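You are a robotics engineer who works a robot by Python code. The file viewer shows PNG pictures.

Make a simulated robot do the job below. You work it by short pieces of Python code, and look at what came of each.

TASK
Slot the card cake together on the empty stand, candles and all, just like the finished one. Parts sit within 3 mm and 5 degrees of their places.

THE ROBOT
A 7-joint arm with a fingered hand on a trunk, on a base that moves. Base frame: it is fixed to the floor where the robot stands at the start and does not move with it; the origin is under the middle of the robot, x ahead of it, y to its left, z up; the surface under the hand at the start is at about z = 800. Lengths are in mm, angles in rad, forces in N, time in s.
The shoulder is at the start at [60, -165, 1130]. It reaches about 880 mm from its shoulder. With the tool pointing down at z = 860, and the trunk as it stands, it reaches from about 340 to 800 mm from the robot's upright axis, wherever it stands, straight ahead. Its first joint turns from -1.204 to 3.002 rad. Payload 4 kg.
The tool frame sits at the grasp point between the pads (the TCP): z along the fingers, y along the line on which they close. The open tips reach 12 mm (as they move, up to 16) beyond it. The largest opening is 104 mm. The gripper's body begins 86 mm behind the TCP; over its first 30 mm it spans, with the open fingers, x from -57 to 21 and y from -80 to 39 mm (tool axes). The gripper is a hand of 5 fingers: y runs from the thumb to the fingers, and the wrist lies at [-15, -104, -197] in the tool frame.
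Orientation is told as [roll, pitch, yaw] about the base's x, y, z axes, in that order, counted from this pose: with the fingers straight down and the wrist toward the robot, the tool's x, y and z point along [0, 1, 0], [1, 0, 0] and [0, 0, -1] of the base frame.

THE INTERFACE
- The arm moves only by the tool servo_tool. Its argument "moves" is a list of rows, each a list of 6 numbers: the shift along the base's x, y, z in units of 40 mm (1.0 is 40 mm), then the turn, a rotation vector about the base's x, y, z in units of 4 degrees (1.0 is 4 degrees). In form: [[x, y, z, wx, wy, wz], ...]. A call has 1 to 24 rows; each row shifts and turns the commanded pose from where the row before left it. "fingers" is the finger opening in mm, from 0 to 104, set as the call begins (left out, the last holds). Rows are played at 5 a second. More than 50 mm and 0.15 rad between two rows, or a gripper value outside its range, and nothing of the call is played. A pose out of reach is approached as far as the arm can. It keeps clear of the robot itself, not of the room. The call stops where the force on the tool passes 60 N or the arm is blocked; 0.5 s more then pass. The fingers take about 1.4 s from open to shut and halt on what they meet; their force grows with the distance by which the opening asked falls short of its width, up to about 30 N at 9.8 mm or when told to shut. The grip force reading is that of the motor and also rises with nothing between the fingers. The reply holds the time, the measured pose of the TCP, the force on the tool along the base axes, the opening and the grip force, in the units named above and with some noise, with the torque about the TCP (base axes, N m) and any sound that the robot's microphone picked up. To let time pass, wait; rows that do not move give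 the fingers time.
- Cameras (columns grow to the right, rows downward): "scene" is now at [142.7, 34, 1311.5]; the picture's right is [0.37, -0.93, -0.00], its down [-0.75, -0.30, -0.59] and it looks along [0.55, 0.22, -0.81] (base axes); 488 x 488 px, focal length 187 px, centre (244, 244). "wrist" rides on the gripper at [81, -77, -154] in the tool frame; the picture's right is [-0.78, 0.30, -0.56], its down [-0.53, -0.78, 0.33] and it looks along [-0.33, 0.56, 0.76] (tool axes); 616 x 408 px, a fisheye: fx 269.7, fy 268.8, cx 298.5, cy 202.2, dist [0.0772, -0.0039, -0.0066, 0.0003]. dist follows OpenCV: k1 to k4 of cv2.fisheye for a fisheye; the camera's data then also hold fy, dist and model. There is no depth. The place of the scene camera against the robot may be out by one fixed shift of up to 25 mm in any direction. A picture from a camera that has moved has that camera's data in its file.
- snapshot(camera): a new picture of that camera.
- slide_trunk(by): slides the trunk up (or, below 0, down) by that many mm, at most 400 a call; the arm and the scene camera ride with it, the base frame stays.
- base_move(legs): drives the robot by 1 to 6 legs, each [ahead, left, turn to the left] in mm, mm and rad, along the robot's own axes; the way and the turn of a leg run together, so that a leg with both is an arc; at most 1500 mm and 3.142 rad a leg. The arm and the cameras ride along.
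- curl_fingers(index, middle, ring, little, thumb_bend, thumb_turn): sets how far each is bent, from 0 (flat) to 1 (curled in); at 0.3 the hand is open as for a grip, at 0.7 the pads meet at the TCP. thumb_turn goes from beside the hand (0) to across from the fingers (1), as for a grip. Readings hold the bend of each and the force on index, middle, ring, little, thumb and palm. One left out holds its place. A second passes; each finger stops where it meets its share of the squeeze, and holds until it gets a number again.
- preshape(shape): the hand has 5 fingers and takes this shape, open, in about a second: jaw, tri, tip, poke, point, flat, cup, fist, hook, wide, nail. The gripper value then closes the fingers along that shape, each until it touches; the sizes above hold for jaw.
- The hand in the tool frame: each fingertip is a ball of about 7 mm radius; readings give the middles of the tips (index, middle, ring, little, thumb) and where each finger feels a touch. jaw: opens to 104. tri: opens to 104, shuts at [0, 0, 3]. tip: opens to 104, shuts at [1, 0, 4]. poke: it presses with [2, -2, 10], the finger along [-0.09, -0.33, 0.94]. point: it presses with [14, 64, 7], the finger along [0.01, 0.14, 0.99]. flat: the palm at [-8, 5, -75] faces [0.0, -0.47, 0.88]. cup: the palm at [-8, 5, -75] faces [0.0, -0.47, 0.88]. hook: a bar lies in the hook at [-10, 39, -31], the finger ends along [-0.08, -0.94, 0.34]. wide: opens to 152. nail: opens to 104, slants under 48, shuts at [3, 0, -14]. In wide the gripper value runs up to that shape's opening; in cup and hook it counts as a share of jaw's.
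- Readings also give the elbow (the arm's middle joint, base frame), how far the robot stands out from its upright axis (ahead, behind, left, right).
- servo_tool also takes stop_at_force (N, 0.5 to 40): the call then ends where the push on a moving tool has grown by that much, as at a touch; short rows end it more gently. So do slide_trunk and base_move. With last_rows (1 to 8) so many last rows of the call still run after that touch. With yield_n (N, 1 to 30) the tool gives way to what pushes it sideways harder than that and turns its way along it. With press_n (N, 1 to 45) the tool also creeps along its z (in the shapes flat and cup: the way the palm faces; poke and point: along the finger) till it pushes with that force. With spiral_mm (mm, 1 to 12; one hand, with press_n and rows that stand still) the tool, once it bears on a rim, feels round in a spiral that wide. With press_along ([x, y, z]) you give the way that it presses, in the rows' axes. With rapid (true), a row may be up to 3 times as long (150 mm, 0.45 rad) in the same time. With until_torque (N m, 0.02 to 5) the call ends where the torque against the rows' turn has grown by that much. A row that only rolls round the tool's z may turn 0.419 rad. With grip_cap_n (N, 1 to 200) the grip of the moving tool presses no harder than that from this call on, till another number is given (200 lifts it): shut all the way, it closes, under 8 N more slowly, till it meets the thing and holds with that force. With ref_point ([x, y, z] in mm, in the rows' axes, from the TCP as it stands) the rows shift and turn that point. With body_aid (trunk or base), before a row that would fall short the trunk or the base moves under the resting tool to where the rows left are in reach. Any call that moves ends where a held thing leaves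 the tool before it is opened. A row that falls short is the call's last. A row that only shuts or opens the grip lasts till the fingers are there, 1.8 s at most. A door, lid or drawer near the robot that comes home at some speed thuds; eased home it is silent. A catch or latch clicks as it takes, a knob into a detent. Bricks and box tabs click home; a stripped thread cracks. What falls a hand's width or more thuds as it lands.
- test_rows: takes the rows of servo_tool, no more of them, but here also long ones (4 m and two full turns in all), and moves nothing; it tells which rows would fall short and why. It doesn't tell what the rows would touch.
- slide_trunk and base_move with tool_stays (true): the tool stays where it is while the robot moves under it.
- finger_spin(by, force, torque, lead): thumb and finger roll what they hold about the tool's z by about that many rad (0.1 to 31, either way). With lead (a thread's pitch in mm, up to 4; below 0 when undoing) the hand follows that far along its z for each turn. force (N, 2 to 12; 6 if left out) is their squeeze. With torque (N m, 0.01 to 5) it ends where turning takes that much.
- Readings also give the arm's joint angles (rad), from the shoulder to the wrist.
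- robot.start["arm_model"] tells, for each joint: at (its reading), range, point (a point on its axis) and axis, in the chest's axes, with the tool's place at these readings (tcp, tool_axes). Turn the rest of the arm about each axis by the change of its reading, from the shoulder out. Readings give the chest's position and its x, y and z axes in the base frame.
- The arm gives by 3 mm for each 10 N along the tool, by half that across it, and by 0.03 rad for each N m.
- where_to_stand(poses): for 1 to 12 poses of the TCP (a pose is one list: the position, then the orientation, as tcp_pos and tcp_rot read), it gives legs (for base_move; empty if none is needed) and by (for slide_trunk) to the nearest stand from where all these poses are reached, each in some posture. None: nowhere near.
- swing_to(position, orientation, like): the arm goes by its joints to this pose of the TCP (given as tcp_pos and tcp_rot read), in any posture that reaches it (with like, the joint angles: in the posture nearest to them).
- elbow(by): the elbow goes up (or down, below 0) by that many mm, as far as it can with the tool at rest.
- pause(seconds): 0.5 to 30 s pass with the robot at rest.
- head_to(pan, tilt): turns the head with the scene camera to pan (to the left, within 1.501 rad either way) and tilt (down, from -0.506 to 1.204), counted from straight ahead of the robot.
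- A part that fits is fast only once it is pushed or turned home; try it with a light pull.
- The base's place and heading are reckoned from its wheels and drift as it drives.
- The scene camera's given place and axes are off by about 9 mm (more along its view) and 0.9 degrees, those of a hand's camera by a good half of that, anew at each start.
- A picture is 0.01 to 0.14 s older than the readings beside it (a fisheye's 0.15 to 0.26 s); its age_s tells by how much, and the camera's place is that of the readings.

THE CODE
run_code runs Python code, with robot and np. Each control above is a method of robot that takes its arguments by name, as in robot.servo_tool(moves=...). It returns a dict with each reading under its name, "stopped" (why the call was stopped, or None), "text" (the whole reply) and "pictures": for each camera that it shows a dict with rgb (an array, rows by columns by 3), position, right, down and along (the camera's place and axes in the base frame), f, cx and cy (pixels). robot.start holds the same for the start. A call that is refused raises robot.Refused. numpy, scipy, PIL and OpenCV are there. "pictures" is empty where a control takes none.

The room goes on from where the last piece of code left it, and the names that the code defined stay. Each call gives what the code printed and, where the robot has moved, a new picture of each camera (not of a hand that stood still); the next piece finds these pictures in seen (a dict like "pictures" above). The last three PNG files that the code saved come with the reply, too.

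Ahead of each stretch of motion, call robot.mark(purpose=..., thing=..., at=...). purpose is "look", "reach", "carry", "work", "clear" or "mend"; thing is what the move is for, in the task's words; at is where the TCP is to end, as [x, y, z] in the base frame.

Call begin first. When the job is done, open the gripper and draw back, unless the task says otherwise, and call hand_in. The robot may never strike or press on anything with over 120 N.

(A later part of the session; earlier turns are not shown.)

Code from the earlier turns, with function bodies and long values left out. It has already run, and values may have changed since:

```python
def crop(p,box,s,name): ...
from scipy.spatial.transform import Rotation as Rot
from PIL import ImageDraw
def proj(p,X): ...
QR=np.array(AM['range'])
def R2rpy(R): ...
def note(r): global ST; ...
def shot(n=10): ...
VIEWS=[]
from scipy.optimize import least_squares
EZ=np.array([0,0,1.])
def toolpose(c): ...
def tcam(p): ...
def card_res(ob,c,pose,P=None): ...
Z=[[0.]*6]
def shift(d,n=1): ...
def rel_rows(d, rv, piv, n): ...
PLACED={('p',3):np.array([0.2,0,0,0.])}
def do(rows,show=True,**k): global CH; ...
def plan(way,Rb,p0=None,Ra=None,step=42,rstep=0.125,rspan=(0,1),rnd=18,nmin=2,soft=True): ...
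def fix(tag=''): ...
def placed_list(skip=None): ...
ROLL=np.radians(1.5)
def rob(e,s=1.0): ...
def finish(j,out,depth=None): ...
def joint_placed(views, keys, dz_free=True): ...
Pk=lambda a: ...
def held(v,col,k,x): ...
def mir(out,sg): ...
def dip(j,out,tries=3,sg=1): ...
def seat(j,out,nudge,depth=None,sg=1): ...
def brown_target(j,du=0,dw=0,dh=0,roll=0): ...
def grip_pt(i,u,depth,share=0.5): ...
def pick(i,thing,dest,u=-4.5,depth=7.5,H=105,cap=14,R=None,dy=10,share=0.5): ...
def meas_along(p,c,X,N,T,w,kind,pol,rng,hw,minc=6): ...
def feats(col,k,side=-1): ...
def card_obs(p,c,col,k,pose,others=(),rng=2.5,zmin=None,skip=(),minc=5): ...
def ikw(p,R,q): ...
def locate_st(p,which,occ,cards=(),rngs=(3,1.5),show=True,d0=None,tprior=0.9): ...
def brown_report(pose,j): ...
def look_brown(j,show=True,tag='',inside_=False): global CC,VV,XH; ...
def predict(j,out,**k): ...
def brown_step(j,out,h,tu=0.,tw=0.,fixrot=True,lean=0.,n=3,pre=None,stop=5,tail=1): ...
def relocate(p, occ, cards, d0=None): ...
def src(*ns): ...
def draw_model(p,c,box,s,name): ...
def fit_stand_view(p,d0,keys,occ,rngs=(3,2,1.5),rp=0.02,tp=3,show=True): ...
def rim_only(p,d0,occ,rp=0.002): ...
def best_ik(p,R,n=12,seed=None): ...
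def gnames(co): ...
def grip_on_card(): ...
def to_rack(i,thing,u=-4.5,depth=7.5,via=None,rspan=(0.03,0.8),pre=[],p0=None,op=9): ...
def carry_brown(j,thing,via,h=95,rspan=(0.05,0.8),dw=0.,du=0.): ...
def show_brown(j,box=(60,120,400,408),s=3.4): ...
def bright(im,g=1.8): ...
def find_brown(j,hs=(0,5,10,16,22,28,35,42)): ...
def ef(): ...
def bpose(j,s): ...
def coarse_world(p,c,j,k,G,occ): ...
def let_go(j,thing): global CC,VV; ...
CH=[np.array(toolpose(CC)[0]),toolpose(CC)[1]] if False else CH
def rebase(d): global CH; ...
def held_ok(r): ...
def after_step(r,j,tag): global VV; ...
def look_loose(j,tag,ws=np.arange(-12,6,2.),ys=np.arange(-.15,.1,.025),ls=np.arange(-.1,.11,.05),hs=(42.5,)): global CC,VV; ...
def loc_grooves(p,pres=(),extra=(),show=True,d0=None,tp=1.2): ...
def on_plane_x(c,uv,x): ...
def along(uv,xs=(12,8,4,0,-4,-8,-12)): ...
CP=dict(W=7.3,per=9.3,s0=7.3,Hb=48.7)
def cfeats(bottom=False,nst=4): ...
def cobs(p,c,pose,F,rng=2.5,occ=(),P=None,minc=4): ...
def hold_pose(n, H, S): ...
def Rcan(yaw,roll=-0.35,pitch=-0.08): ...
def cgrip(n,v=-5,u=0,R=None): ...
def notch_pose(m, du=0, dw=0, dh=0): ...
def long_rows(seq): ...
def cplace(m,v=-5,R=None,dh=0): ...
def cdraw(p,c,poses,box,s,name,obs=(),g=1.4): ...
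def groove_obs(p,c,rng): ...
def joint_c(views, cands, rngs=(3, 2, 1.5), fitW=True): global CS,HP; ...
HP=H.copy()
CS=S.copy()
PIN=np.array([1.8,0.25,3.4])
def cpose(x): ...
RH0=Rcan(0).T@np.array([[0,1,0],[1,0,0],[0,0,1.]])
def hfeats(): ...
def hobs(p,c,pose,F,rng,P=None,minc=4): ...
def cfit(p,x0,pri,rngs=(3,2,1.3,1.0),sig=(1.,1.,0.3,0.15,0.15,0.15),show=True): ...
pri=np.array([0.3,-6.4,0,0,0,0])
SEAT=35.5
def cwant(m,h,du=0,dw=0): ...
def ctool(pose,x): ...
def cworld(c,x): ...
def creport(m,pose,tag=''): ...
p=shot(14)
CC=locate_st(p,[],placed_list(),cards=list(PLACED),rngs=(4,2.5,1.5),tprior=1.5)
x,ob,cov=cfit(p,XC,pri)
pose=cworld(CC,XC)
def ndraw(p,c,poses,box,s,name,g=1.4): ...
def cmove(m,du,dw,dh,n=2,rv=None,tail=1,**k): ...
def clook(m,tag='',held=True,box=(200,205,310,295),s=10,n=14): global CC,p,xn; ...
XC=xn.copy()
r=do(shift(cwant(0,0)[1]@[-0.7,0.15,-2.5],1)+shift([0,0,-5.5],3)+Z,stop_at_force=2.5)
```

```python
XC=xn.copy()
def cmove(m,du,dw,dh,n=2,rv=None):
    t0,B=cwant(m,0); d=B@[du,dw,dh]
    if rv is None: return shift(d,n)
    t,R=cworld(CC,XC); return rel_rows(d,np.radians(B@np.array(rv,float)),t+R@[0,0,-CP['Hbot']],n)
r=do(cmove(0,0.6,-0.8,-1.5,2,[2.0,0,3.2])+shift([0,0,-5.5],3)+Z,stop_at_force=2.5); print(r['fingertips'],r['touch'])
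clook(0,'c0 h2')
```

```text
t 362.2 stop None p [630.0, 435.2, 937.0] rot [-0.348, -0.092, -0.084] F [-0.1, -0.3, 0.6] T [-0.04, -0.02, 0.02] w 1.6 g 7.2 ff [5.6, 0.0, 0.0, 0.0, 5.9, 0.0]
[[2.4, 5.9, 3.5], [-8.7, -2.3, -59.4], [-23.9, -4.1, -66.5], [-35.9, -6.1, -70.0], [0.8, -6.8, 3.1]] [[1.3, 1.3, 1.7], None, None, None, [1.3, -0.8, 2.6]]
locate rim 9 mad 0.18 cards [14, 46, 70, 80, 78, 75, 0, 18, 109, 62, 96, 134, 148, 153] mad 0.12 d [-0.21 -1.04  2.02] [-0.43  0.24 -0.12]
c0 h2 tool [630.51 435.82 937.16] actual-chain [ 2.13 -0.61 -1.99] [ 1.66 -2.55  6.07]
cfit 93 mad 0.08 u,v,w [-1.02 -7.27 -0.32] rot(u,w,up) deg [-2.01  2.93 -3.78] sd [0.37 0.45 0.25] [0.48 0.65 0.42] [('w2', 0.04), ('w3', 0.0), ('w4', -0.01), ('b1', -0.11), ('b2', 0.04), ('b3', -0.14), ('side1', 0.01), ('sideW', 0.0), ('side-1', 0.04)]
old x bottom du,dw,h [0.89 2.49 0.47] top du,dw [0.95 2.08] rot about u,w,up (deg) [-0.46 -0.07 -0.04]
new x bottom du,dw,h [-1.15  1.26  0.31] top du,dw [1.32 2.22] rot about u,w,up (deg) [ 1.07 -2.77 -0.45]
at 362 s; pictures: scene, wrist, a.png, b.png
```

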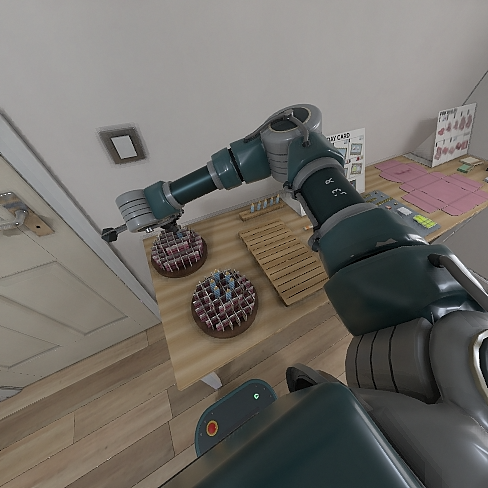

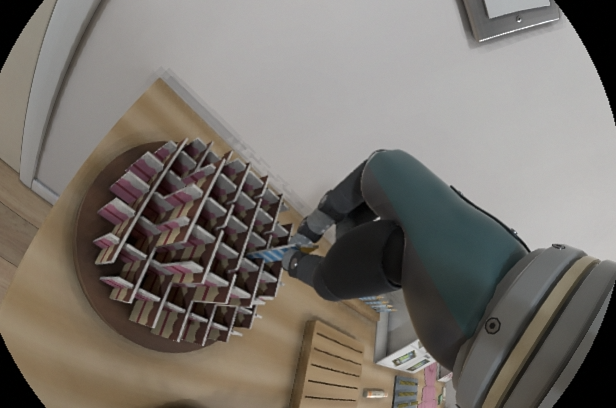

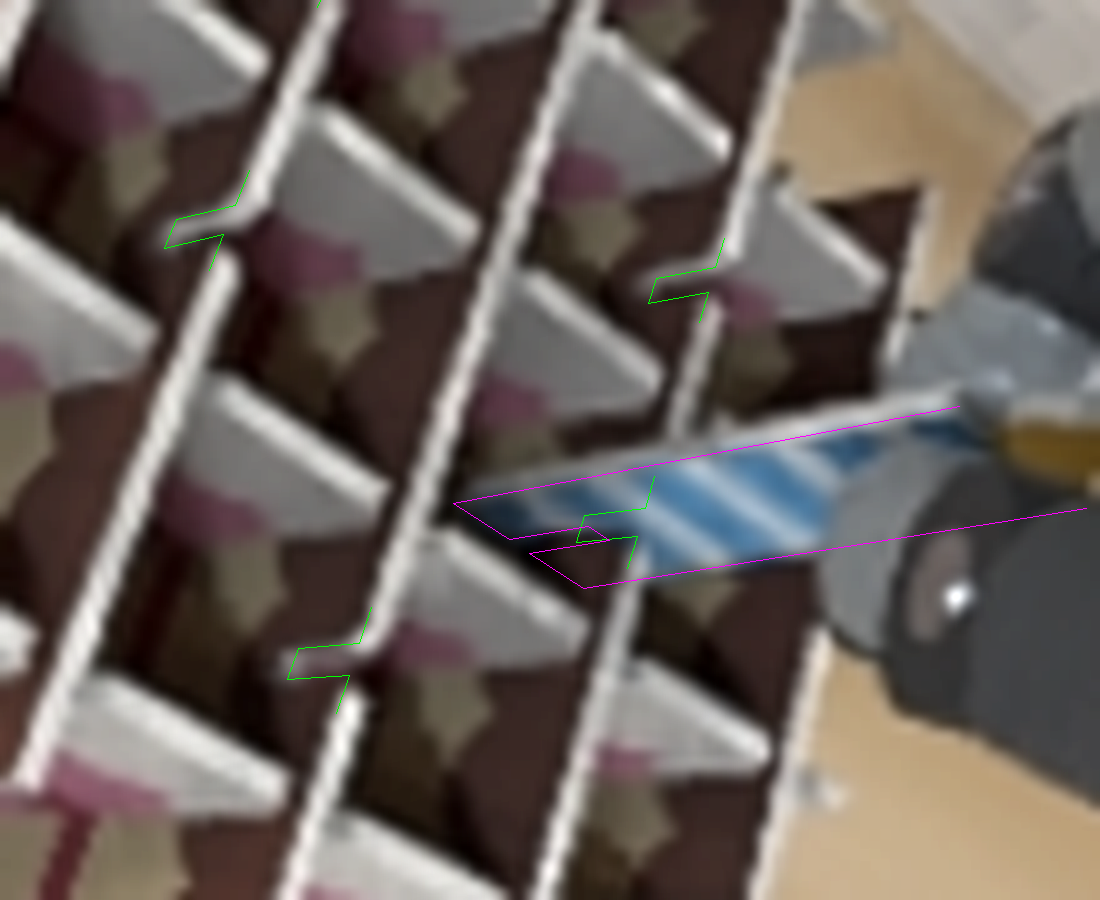

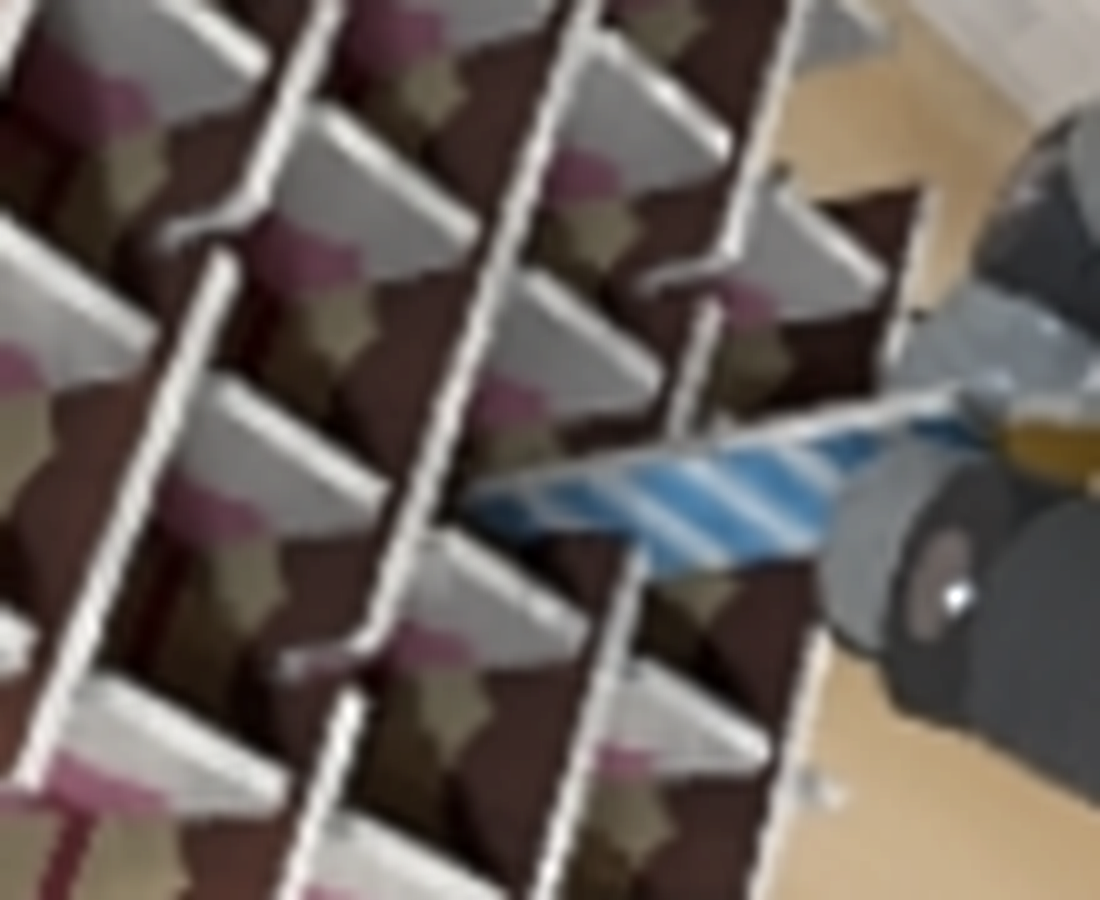

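```python
robot.mark(purpose='clear',thing='first candle',at=[float(x) for x in CH[0]+[0,0,34]])
r=do(shift([-0.8,-0.5,0],1)+Z+shift([0,0,6],1)+shift([0,0,28],3)+Z,fingers=13); print(r['fingertips'])
p=shot(14); CC=locate_st(p,[],placed_list(),cards=list(PLACED),rngs=(4,2.5,1.5),tprior=1.5); fix('c0 released')
ndraw(p,CC,[cwant(0,0)],(190,200,310,295),9,'a.png'); bright(crop(p,(190,200,310,295),9,'b.png'),1.4).save('b.png')
```

```text
t 364.8 stop None p [628.3, 435.4, 972.6] rot [-0.348, -0.092, -0.084] F [0.5, 0.0, -0.4] T [-0.03, -0.02, 0.01] w 14.6 g 0.0 ff [0.1, 0.1, 0.0, 0.0, 0.0, 0.0]
[[1.3, 12.7, 4.0], [-8.1, -3.9, -47.4], [-24.9, -6.4, -54.1], [-35.1, -7.0, -62.0], [-0.2, -12.6, 2.6]]
locate rim 10 mad 0.22 cards [18, 54, 88, 86, 92, 77, 0, 24, 121, 79, 115, 150, 161, 165] mad 0.11 d [ 0.17 -1.14  5.21] [ 0.92  1.02 -0.31]
c0 released tool [629.21 435.08 972.89] actual-chain [ 1.63 -0.85 -0.25] [ 2.76 -0.38  9.13]
at 365 s; pictures: scene, wrist, a.png, b.png
```

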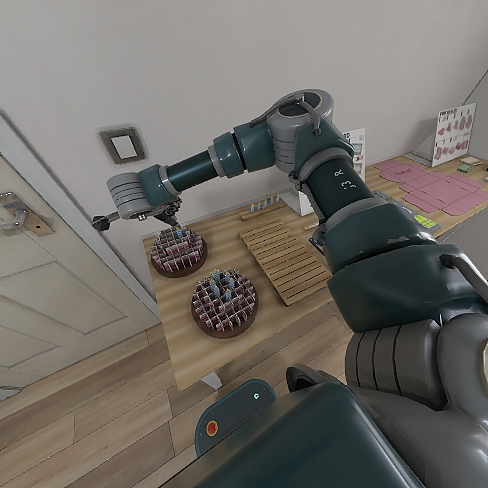

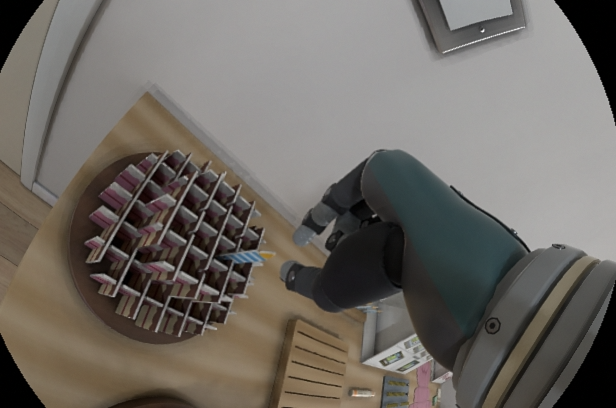

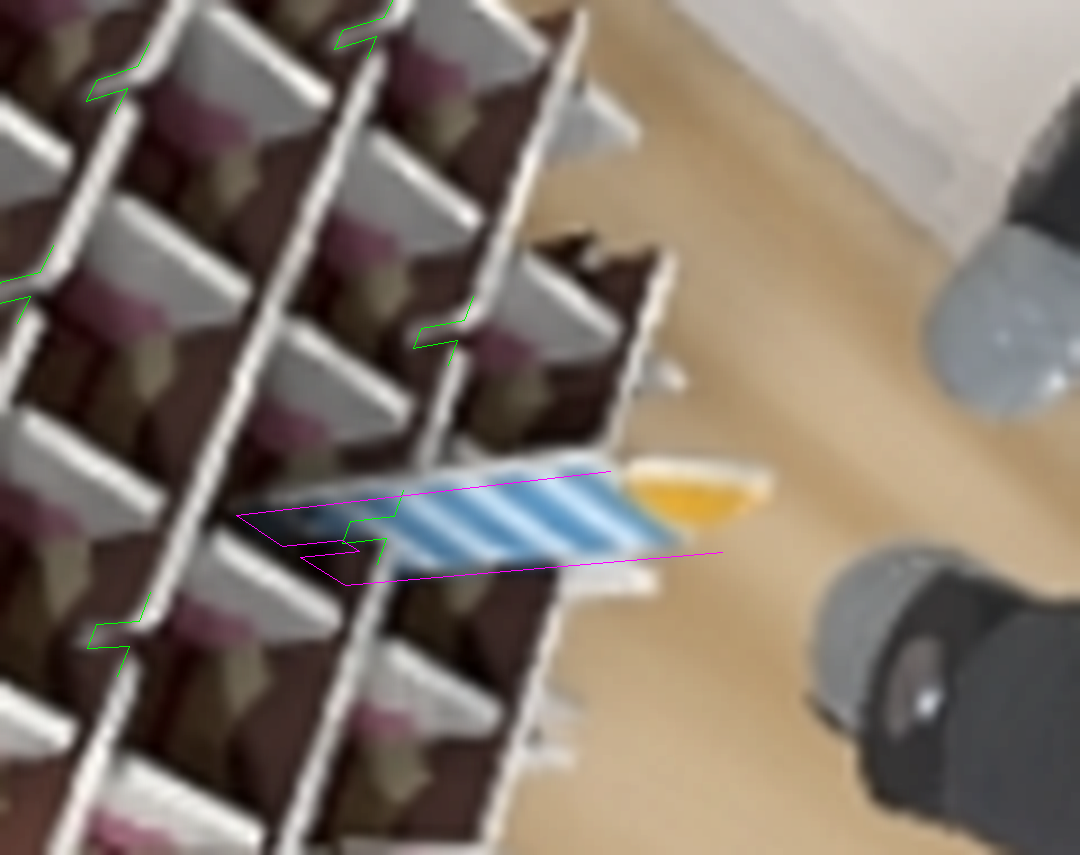

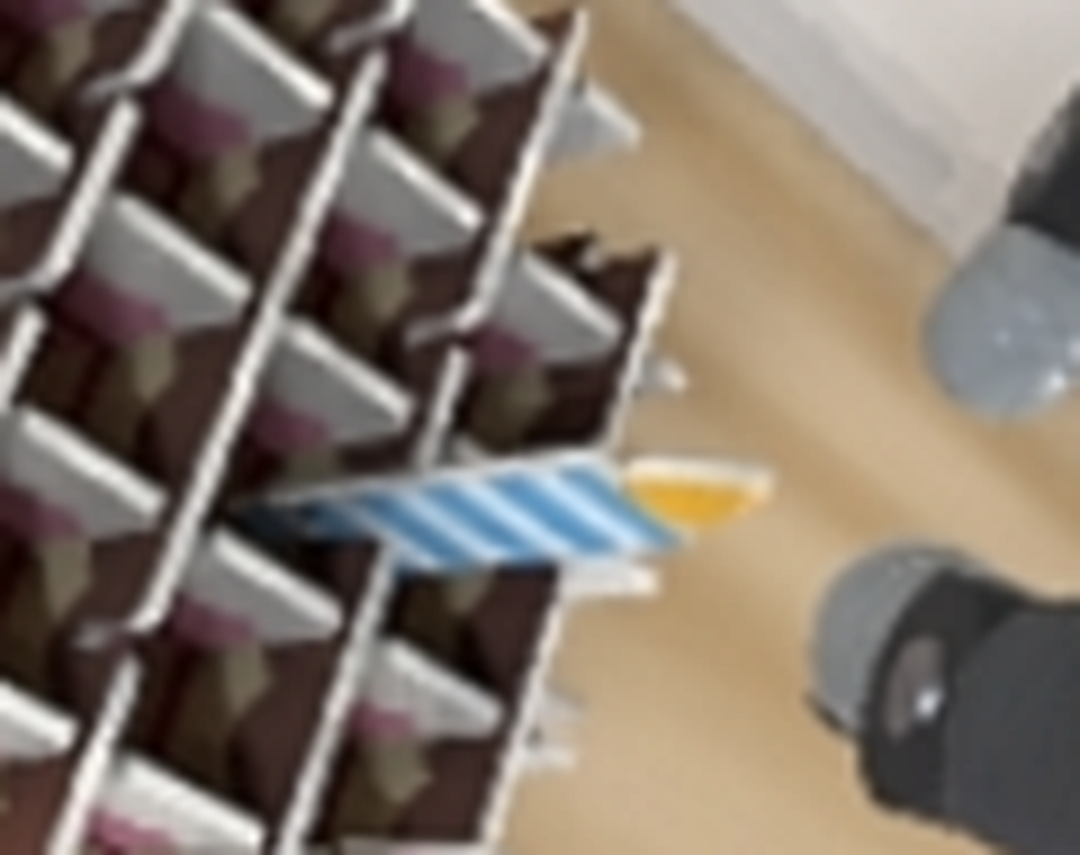

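```python
def sfeats():
    F=[]
    def add(n,fn,N,T,w,kind,pol,hw=2.,wt=1.): F.append(dict(n=n,fn=fn,N=np.array(N,float),T=np.array(T,float),w=w,kind=kind,pol=pol,hw=hw,wt=wt))
    u=np.array([-5.4,-4,-2.7,-1.3,0,1.3,2.7,4,5.2])
    for k in range(4):
        uu=u[4:] if k==3 else u
        add('w%d'%k,lambda P,k=k,uu=uu:np.stack([uu,uu*0-1,uu*0-P['s0']-k*P['per']],1),(0,0,1),(1,0,0),(1,0,0),'ridge',1,4.6)
        if k<3: add('b%d'%k,lambda P,k=k:np.stack([u,u*0-1,u*0-P['s0']-(k+.5)*P['per']],1),(0,0,1),(1,0,0),(1,0,0),'ridge',-1,4.6)
    vb=-np.array([2.5,3.5,11,12,13,20,21,22,29.2,30.2,31.2,38.5,39.5,40.5])
    add('side1',lambda P:np.stack([vb*0+P['W'],vb*0-1,vb],1),(1,0,0),(0,0,1),(1,0,0),'edge',1,wt=0.7)
    v=-np.arange(2,44,1.5)
    add('sideW',lambda P:np.stack([v*0+P['W'],v*0+1,v],1),(1,0,0),(0,0,1),(0,0,1),'edge',-1,wt=0.5)
    v2=-np.arange(3,31,1.5)
    add('side-1',lambda P:np.stack([v2*0-P['W'],v2*0-1,v2],1),(-1,0,0),(0,0,1),(-1,0,1),'edge',-1,wt=0.7)
    return F
SF=sfeats()
def ppose(m,y):
    # y: du,dw,h at the crossing; rotvec about the notch axes
    t0,B=notch_pose(m); R=Rot.from_rotvec(B@y[3:6]).as_matrix()@B; return t0+B@[y[0],y[1],y[2]-6.5]+R@[0,0,SEAT+6.5],R
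def pfit(m,vs,y0=None,rngs=(3,2,1.3,1),occ=(),show=True):
    y=np.zeros(6) if y0 is None else np.array(y0,float)
    for rng in rngs:
        obs=[cobs(p_,c,ppose(m,y),SF,rng,occ) for p_,c in vs]
        so=least_squares(lambda y:np.concatenate([rob(card_res(o,c,ppose(m,y),CP)/max(0.15,0.1*rng),1.5)*0.6 for o,(p_,c) in zip(obs,vs)]+[y/[0.35,0.35,3,0.1,0.1,0.15]]),y,x_scale=[1,1,1,.02,.02,.02]); y=so.x
    sd=np.sqrt(np.diag(np.linalg.inv(so.jac.T@so.jac))); e=np.concatenate([card_res(o,c,ppose(m,y),CP) for o,(p_,c) in zip(obs,vs)])
    if show: print('candle',m,len(e),'mad %.2f'%np.median(np.abs(e)),'du,dw,h',y[:3],'rot u,w,up deg',np.degrees(y[3:]),'sd',sd[:3],np.degrees(sd[3:]))
    return y,obs
p['open']=True
y,obs=pfit(0,[(p,CC)],[0,0,-1,0,0,0]); CY={0:y}; CV={0:[(p,CC)]}
cdraw(p,CC,[ppose(0,y)],(205,235,295,280),12,'a.png',obs)
```

```text
candle 0 115 mad 0.08 du,dw,h [ 0.15  0.42 -1.41] rot u,w,up deg [ 0.04 -0.65 -0.33] sd [0.3 0.2 0.5] [0.25 0.58 0.44]
at 365 s; pictures: a.png
```

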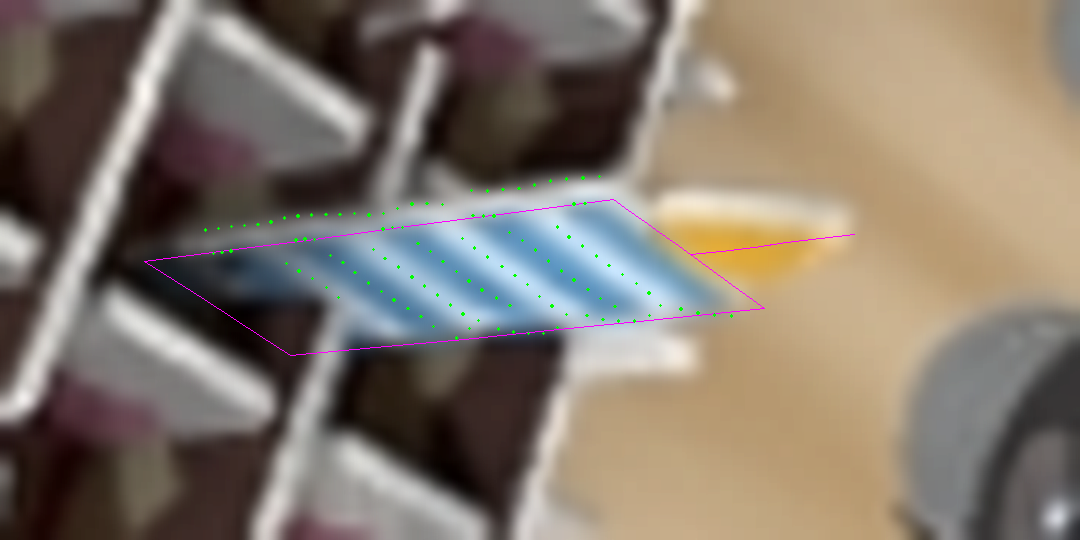

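```python
SEAT=34.1
def cand_pts():
    P=[]
    for v in np.arange(-34,14.01,0.7):
        w=7.5 if v<=-1 else np.interp(v,[-1,3,8,13.5],[3.5,4.7,3.6,0.3])
        for u in np.linspace(-w,w,9):
            for t in (-1,1): P.append([u,t,v])
    return np.array(P)
CPTS=cand_pts()
def hand_balls(g=0):
    B=[]
    def cap(a,b,ra,rb):
        for s in np.linspace(0,1,12): B.append(np.r_[np.array(a)*(1-s)+np.array(b)*s,ra*(1-s)+rb*s])
    cap((0.8,-6.5-g/2,3),(0,-16.2-0.4*g,-15),6.5,8.5); cap((0,-16.2-0.4*g,-15),(0,-21-0.2*g,-45),8.5,10); cap((0,-21-0.2*g,-53),(0,-21-0.2*g,-54),20,20)
    cap((2.2,6+g/2,3.5),(1.5,15.5+0.45*g,-5.5),6.5,7.5); cap((1.5,15.5+0.45*g,-5.5),(0,29.5+0.3*g,-24),7.5,9)
    return np.array(B)
def clear(tp,Rt,pose,g=0):
    B=hand_balls(g); C=tp+B[:,:3]@Rt.T; t,R=pose; X=t+CPTS@R.T
    return (np.linalg.norm(C[:,None]-X[None],axis=2)-B[:,3:]).min()
def setroll(roll):
    global RH0,ROLL
    ROLL=roll; RH0=Rcan(0,roll).T@np.array([[0,1,0],[1,0,0],[0,0,1.]])
for roll in (-0.35,-0.5,-0.65,-0.8):
    setroll(roll)
    for v in (-6,-4,-2):
        out=[]
        for h in (0,3,5,7):
            for tilt in (0,3):
                t,B=cwant(1,h); Rr=Rot.from_rotvec(B[:,0]*np.radians(tilt)).as_matrix(); piv=t-EZ*42
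                tp,Rt=ctool((piv+Rr@(t-piv),Rr@B),np.array([0,v,0,np.radians(-1.5),0,np.radians(-6)]))
                out.append('%.1f/%.1f'%(clear(tp,Rt,cwant(0,0)),clear(tp,Rt,cwant(0,0),5)))
        print(roll,v,out)
setroll(-0.35)
```

```text
-0.35 -6 ['-4.0/-5.3', '-1.5/-3.0', '-2.8/-4.3', '-0.6/-2.0', '-2.1/-3.6', '0.1/-1.3', '-1.4/-2.8', '0.8/-0.7']
-0.35 -4 ['-3.2/-4.6', '-0.8/-2.3', '-2.1/-3.6', '0.2/-1.3', '-1.4/-2.8', '0.8/-0.6', '-0.7/-2.1', '1.6/0.1']
-0.35 -2 ['-2.5/-3.9', '-0.1/-1.5', '-1.4/-2.8', '0.9/-0.5', '-0.7/-2.1', '1.7/0.1', '0.1/-1.4', '2.6/0.9']
-0.5 -6 ['-2.4/-3.6', '-0.3/-1.7', '-1.6/-3.2', '0.6/-0.9', '-1.0/-2.5', '1.3/-0.3', '-0.3/-1.9', '1.9/0.3']
-0.5 -4 ['-2.0/-3.3', '0.4/-1.1', '-1.0/-2.5', '1.4/-0.2', '-0.3/-1.9', '2.0/0.4', '0.4/-1.2', '2.6/1.0']
-0.5 -2 ['-1.3/-2.8', '1.1/-0.5', '-0.3/-1.9', '2.1/0.5', '0.4/-1.2', '2.7/1.1', '1.1/-0.6', '3.3/1.7']
-0.65 -6 ['-0.9/-2.3', '1.1/-0.4', '-0.5/-1.9', '1.6/0.0', '-0.0/-1.6', '2.1/0.4', '0.5/-1.2', '2.7/1.0']
-0.65 -4 ['-0.6/-2.1', '1.4/-0.0', '-0.0/-1.6', '2.2/0.5', '0.5/-1.2', '2.8/1.1', '1.2/-0.5', '3.4/1.7']
-0.65 -2 ['-0.3/-1.8', '2.0/0.4', '0.5/-1.2', '2.9/1.2', '1.2/-0.5', '3.5/1.8', '1.8/0.1', '4.1/2.4']
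-0.8 -6 ['0.2/-1.3', '2.2/0.6', '0.6/-1.0', '2.6/0.9', '0.9/-0.7', '2.9/1.2', '1.2/-0.5', '3.3/1.5']
-0.8 -4 ['0.5/-1.1', '2.5/0.9', '0.9/-0.7', '2.9/1.3', '1.2/-0.5', '3.4/1.6', '1.7/-0.0', '4.0/2.2']
-0.8 -2 ['0.7/-0.9', '2.9/1.2', '1.2/-0.5', '3.4/1.7', '1.7/-0.0', '4.0/2.2', '2.4/0.5', '4.6/2.8']
at 365 s; pictures: none, as the robot has not moved
```

```python
for roll in (-0.65,-0.55):
    setroll(roll)
    for n in range(1,6):
        P_,R_=cgrip(n,-4,R=Rcan(HP[3],roll)); Q_,Rq=ctool(cwant(n,0),np.array([0,-4,0,np.radians(-1.5),0,np.radians(-6)]))
        seq=[(CH[0]+[0,-30,30],CH[1]),(P_+[0,0,30],R_),(P_,R_),(P_+[0,0,35],R_),(P_+[0,40,130],R_),(Q_+[0,0,75],Rq),(Q_,Rq),(Q_+[0,0,40],Rq)]
        r=robot.test_rows(moves=long_rows(seq)); print(roll,n,r['text'].split('fingertips')[0][:400].strip())
setroll(-0.35); print(QR, ST['joint angles'])
```

```text
-0.65 1 every row is in reach
-0.65 2 every row is in reach
-0.65 3 every row is in reach
-0.65 4 every row is in reach
-0.65 5 every row is in reach
-0.55 1 every row is in reach
-0.55 2 every row is in reach
-0.55 3 every row is in reach
-0.55 4 every row is in reach
-0.55 5 every row is in reach
[[-1.15  2.97]
 [-0.4   2.57]
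 [-2.57  2.57]
 [ 0.03  2.51]
 [-2.86  2.86]
 [-2.01  2.01]
 [-3.    3.  ]] [1.759, 0.403, -1.944, 1.721, -2.239, 1.463, -1.724]
at 365 s; pictures: scene, wrist
```

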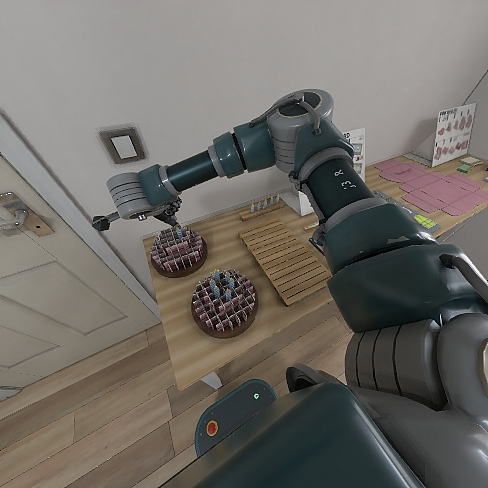

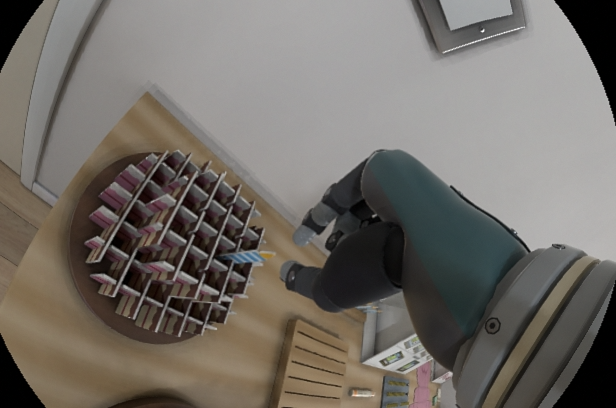

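```python
print('normal in tool',cpose(XC)[1][:,1])
setroll(-0.65)
def cgrip2(n,v=-4.5,u=0.3):
    t,Rc_=hold_pose(n,HP,CS[n]); R=Rcan(HP[3],ROLL); return t+Rc_@[u,0,v]-R@PIN,R
def creach(n,v,way0,bias=(0.7,-0.5,-0.3)):
    global p,CC,HP,CS
    P_,R_=cgrip2(n,v); T_=P_-np.array(bias); ey=np.array([-np.sin(HP[3]),np.cos(HP[3]),0])
    robot.mark(purpose='reach',thing='candle %d of 6'%(n+1),at=[float(x) for x in P_])
    Rc=Rot.from_rotvec(-np.array([5,3,8])/1000).as_matrix()@R_
    rows=plan(way0+[T_+ey*95+EZ*62,T_+ey*25+EZ*22,T_],Rc,rspan=(0.05,0.75))+Z
    tr=robot.test_rows(moves=rows)['text']; print(len(rows),tr[:60])
    if not tr.startswith('every'): return
    r=do(rows,fingers=13); print(r['fingertips'],r['joint angles'])
    return gcheck(n)
def gcheck(n,opened=True,others=None):
    global p,CC
    p=shot(12); p['open']=opened
    oth=[k for k in range(n+1,6) if k>=n+3] if others is None else others
    cs,H,S,P,O=joint_c([VIEWS[161],p],[[0,1,2],[n]+oth]); CC=cs[1]; fix('c%d'%n)
    p_,R_t=toolpose(CC); t,Rc_=hold_pose(n,H,S[n]); e=Rc_.T@(p_+R_t@PIN-t); print('pinch in candle frame u,w,v',e)
    cdraw(p,CC,[hold_pose(n_,H,S[n_]) for n_ in range(n,6)],(225,195,405,340),6,'a.png',[o for n_,o in O[1][1]]); return e
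e=creach(1,-4.5,[CH[0]+[15,-50,8]])
```

```text
normal in tool [0.07 1.   0.06]
14 every row is in reach
fingertips at the last pose, as now be
t 367.7 stop None p [709.9, 103.5, 855.0] rot [-0.655, -0.069, 0.03] F [-0.8, 0.7, 1.0] T [0.0, 0.02, 0.0] w 14.6 g 0.0 ff [0.0, 0.0, 0.0, 0.0, 0.1, 0.0]
[[1.3, 12.7, 4.0], [-8.1, -3.9, -47.4], [-24.9, -6.4, -54.1], [-35.1, -7.0, -62.0], [-0.2, -12.6, 2.6]] [1.58, 0.757, -2.197, 1.281, -2.567, 0.864, -2.138]
161 d [1.13 0.54 0.5 ] [-0.53 -1.24  1.08] grooves 25 [(0, 63, 0.07), (1, 63, 0.07), (2, 62, 0.08)]
172 d [1.95 0.11 5.1 ] [-1.02  0.25  0.11] grooves 10 [(1, 63, 0.17)]
dH [-0.05 -0.   -0.17] du [ 0.02 -0.09  0.07 -0.    0.   -0.  ] lean [-1.61 -0.27  3.1  -0.    0.    0.  ] W 7.633774183302498
c1 tool [709.06 103.06 855.67] actual-chain [ 0.21 -1.05 -1.46] [ 4.5  -2.58  7.14]
pinch in candle frame u,w,v [-0.16 -0.41 -5.49]
at 368 s; pictures: scene, wrist, a.png
```

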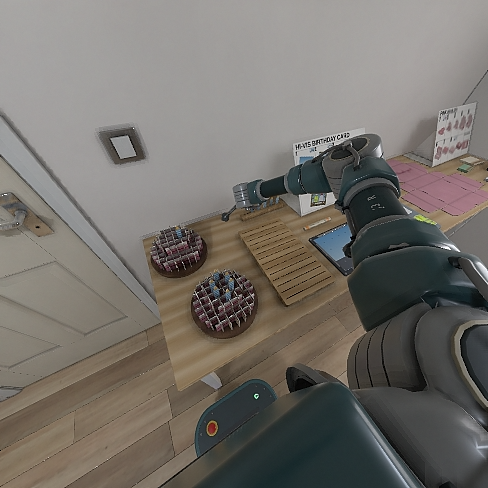

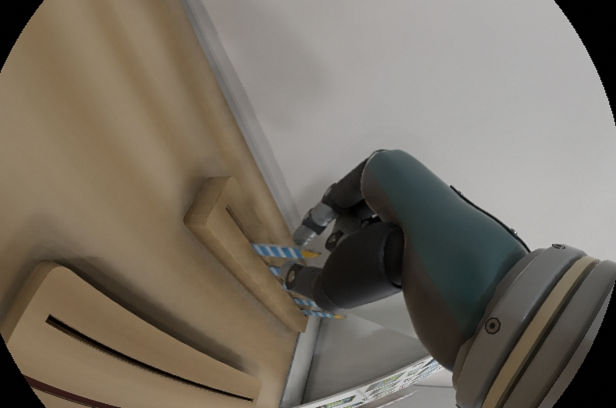

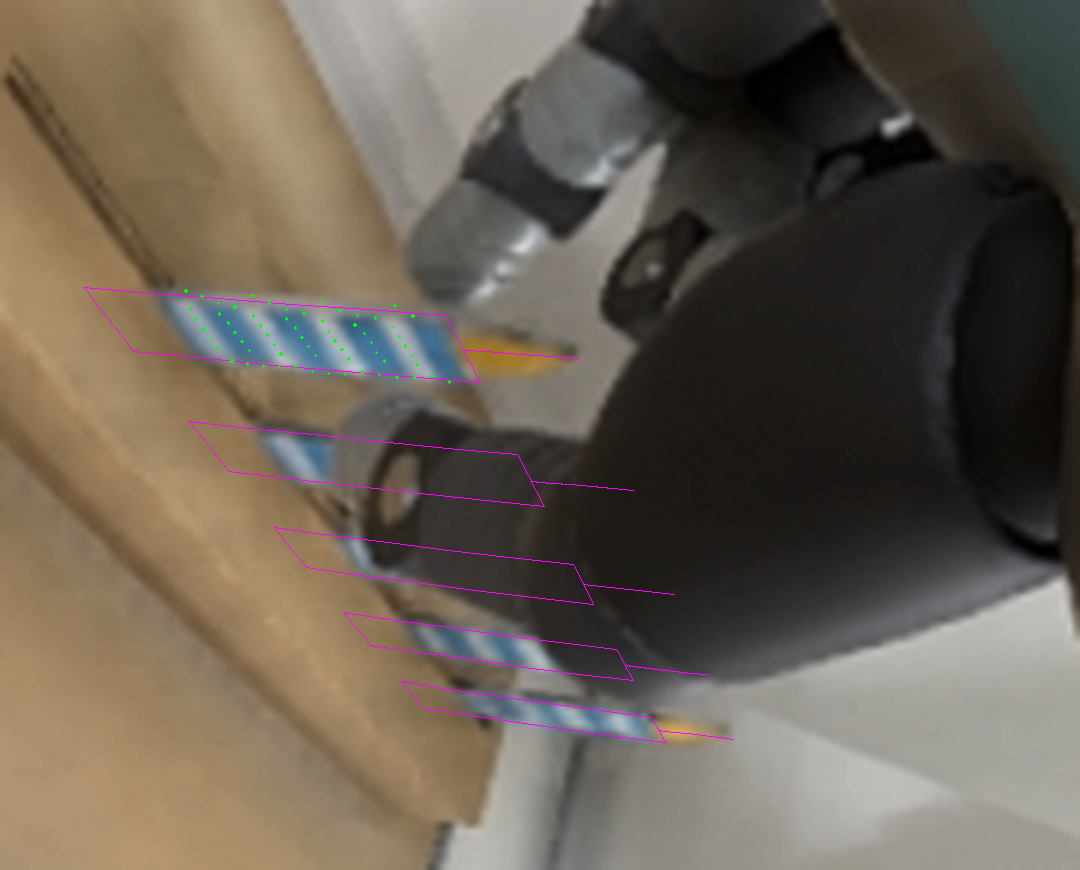

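```python
def cpick(n,adj,v):
    global p,XC,pri
    r=do(shift(adj,1)+Z*4,fingers=0,grip_cap_n=7); print(r['fingertips'],r['touch'])
    ff=r['finger forces']
    if min(ff[0],ff[4])<3.5: print('weak grip'); return
    Q_,Rq=ctool(cwant(n,0),np.array([0,v,0,0,0,0.]))
    robot.mark(purpose='carry',thing='candle %d of 6'%(n+1),at=[float(x) for x in Q_])
    r=do(shift([0,0,4],1)+shift([0,0,22],3)+Z,stop_at_force=3); print(r['fingertips'],r['touch'])
    p=shot(14); pri=np.array([-0.3,v,0,0,0,0])
    XC,ob,cov=cfit(p,pri+[0,0,0,-0.03,0,-0.08],pri); TC=tcam(p)
    cdraw(p,TC,[cpose(XC)],(230,220,335,280),10,'a.png',[ob])
cpick(1,[0.3,0.3,0.7],-4.8)
```

```text
t 369.9 stop None p [710.1, 103.6, 856.3] rot [-0.655, -0.069, 0.03] F [0.2, 0.2, -0.5] T [-0.01, -0.01, -0.01] w 0.1 g 7.4 ff [6.5, 0.1, 0.0, 0.1, 6.3, 0.0]
   mean force [-0.05, 0.01, 0.17]
[[0.3, 5.5, 3.9], [-8.6, -3.3, -58.0], [-25.1, -6.3, -63.4], [-36.9, -6.2, -69.8], [0.9, -6.1, 2.8]] [[0.9, -0.1, 4.2], None, None, None, [0.5, -1.2, 3.1]]
t 371.5 stop None p [710.5, 104.5, 880.6] rot [-0.655, -0.069, 0.03] F [-0.8, 0.2, -0.9] T [0.02, -0.02, 0.0] w 0.1 g 7.3 ff [6.4, 0.1, 0.0, 0.0, 6.4, 0.0]
[[0.3, 5.5, 3.9], [-8.6, -3.3, -58.0], [-25.1, -3.5, -65.7], [-37.1, -6.2, -69.6], [0.9, -6.1, 2.8]] [[1.4, 1.4, 4.3], None, None, None, [-0.3, -0.9, 3.3]]
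cfit 96 mad 0.09 u,v,w [ 1.05 -4.96  0.16] rot(u,w,up) deg [-3.48  0.45 -5.61] sd [0.5  0.31 0.24] [0.39 0.69 0.38] [('w2', 0.07), ('w3', -0.02), ('w4', 0.03), ('b1', -0.01), ('b2', -0.08), ('b3', 0.03), ('side1', -0.23), ('sideW', 0.07), ('side-1', 0.08)]
at 371 s; pictures: scene, wrist, a.png
```

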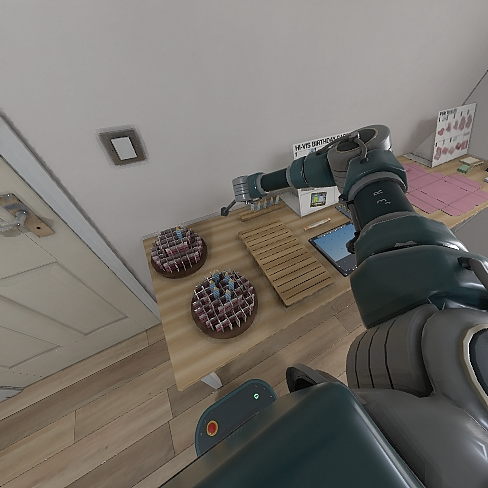

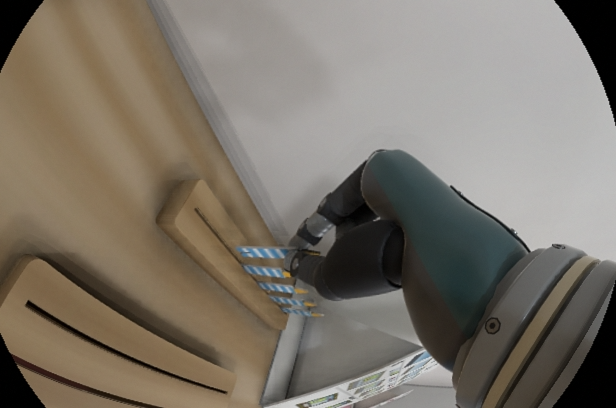

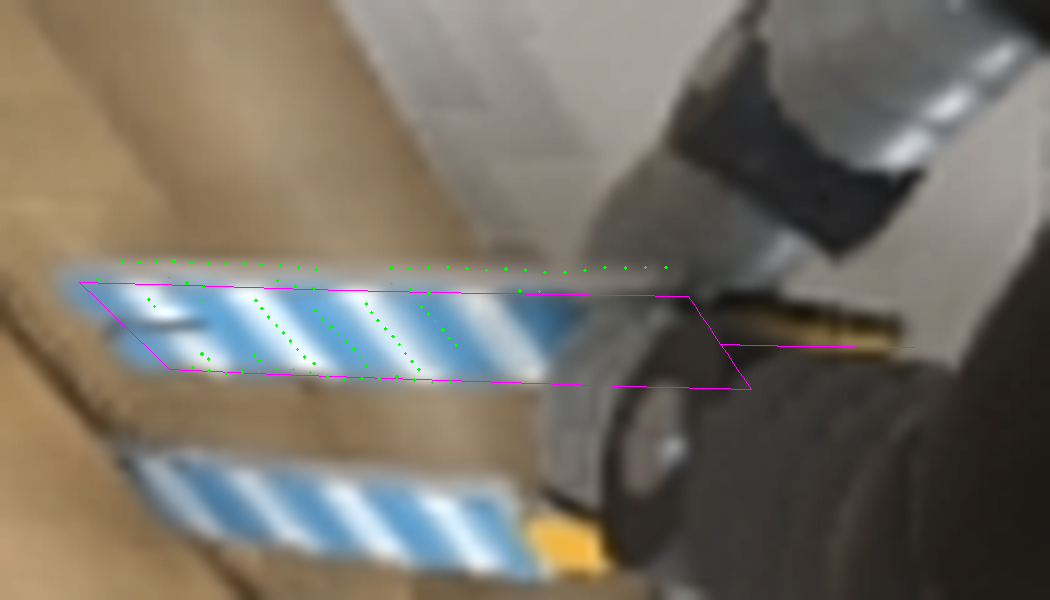

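```python
def hfeats2():
    F=[f for f in hfeats() if f['n']!='sideW']
    v=-np.arange(15,47,1.3)
    F.append(dict(n='sideW',fn=lambda P:np.stack([v*0+P['W'],v*0+1,v],1),N=np.array([1.,0,0]),T=np.array([0,0,1.]),w=(0,0,1),kind='edge',pol=-1,hw=2.,wt=0.6))
    u=np.array([-4,-2.7,-1.3,0,1.3,2.7,4,5.2])
    F.append(dict(n='w1',fn=lambda P:np.stack([u,u*0-1,u*0-P['s0']-P['per']],1),N=np.array([0,0,1.]),T=np.array([1.,0,0]),w=(1,0,0),kind='ridge',pol=1,hw=4.6,wt=0.4))
    return F
HF=hfeats2(); XC,ob,cov=cfit(p,XC,pri)
def ctilt(m,h,tilt,du=0,dw=0):
    t,B=cwant(m,h,du,dw); Rr=Rot.from_rotvec(B[:,0]*np.radians(tilt)).as_matrix(); piv=t-EZ*42; return piv+Rr@(t-piv),Rr@B
for h in (22,10,5,3,0): print(h,[(tl,round(clear(*ctool(ctilt(1,h,tl),XC),ppose(0,CY[0])),1),round(clear(*ctool(ctilt(1,h,tl),XC),ppose(0,CY[0]),5),1)) for tl in (0,2,4)])
def ccarry(m,tilt,way0,h=23,bias=(1.0,-1.3,-0.8),over=22):
    Q_,Rq=ctool(ctilt(m,h,tilt),XC); Rq=Rot.from_rotvec(-np.array([2,1,8])/1000).as_matrix()@Rq; Q_=Q_-np.array(bias)
    rows=plan(way0+[Q_+[3,-45,over],Q_],Rq,rspan=(0.05,0.85))+Z*2
    tr=robot.test_rows(moves=rows)['text']; print(len(rows),tr[:40],Q_,R2rpy(Rq))
    if not tr.startswith('every'): return
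    r=do(rows); print(r['fingertips'],r['touch'])
    return clook(m,'c%d above'%m,box=(195,200,315,300),s=9)
ccarry(1,2.5,[CH[0]+[-2,25,50],[675,290,985]])
```

```text
cfit 96 mad 0.08 u,v,w [ 1.07 -4.97  0.18] rot(u,w,up) deg [-3.47  0.34 -5.6 ] sd [0.52 0.3  0.25] [0.36 0.69 0.39] [('w2', 0.07), ('w3', -0.02), ('w4', 0.03), ('b1', -0.01), ('b2', -0.08), ('b3', 0.03), ('side1', -0.23), ('side-1', 0.08), ('sideW', 0.09), ('w1', -0.02)]
22 [(0, np.float64(7.1), np.float64(5.1)), (2, np.float64(8.4), np.float64(6.5)), (4, np.float64(9.7), np.float64(7.8))]
10 [(0, np.float64(1.8), np.float64(0.0)), (2, np.float64(3.1), np.float64(1.4)), (4, np.float64(4.5), np.float64(2.8))]
5 [(0, np.float64(0.1), np.float64(-1.6)), (2, np.float64(1.5), np.float64(-0.1)), (4, np.float64(3.0), np.float64(1.3))]
3 [(0, np.float64(-0.5), np.float64(-2.0)), (2, np.float64(0.9), np.float64(-0.7)), (4, np.float64(2.4), np.float64(0.7))]
0 [(0, np.float64(-1.0), np.float64(-2.4)), (2, np.float64(0.3), np.float64(-1.1)), (4, np.float64(1.6), np.float64(0.1))]
15 every row is in reach
fingertips at the  [651.72 438.63 961.5 ] [-0.65 -0.08 -0.09]
t 374.5 stop None p [653.6, 438.8, 961.4] rot [-0.646, -0.078, -0.086] F [0.2, -0.3, -0.1] T [0.01, -0.01, -0.01] w 0.1 g 6.8 ff [6.4, 0.1, 0.1, 0.0, 6.3, 0.0]
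   mean force [-0.39, 0.62, 0.28]
[[0.3, 5.5, 3.9], [-8.6, -3.3, -58.0], [-25.1, -3.5, -65.7], [-37.1, -6.2, -69.6], [0.9, -6.1, 2.8]] [[2.1, 1.4, 4.1], None, None, None, [0.7, -2.2, 2.7]]
locate rim 9 mad 0.35 cards [16, 38, 55, 62, 52, 0, 22, 7, 123, 54, 95, 127, 157, 203] mad 0.13 d [0.45 0.3  5.97] [ 1.46  1.43 -0.07]
c1 above tool [653.36 437.26 961.32] actual-chain [ 1.65 -1.37 -0.18] [ 4.19  5.88 12.16]
cfit 94 mad 0.12 u,v,w [ 1.18 -5.09  0.24] rot(u,w,up) deg [-4.26  0.19 -5.49] sd [0.52 0.3  0.25] [0.42 0.77 0.51] [('w2', 0.04), ('w3', 0.0), ('w4', 0.18), ('b1', -0.0), ('b2', -0.04), ('b3', -0.07), ('side1', -0.12), ('side-1', -0.02), ('sideW', 0.04), ('w1', -0.01)]
old x bottom du,dw,h [ 0.04  0.01 23.63] top du,dw [-0.05  2.49] rot about u,w,up (deg) [2.78 0.11 0.24]
new x bottom du,dw,h [ 0.09 -0.67 23.78] top du,dw [-0.18  2.51] rot about u,w,up (deg) [3.56 0.3  0.13]
at 375 s; pictures: scene, wrist, a.png, b.png
```

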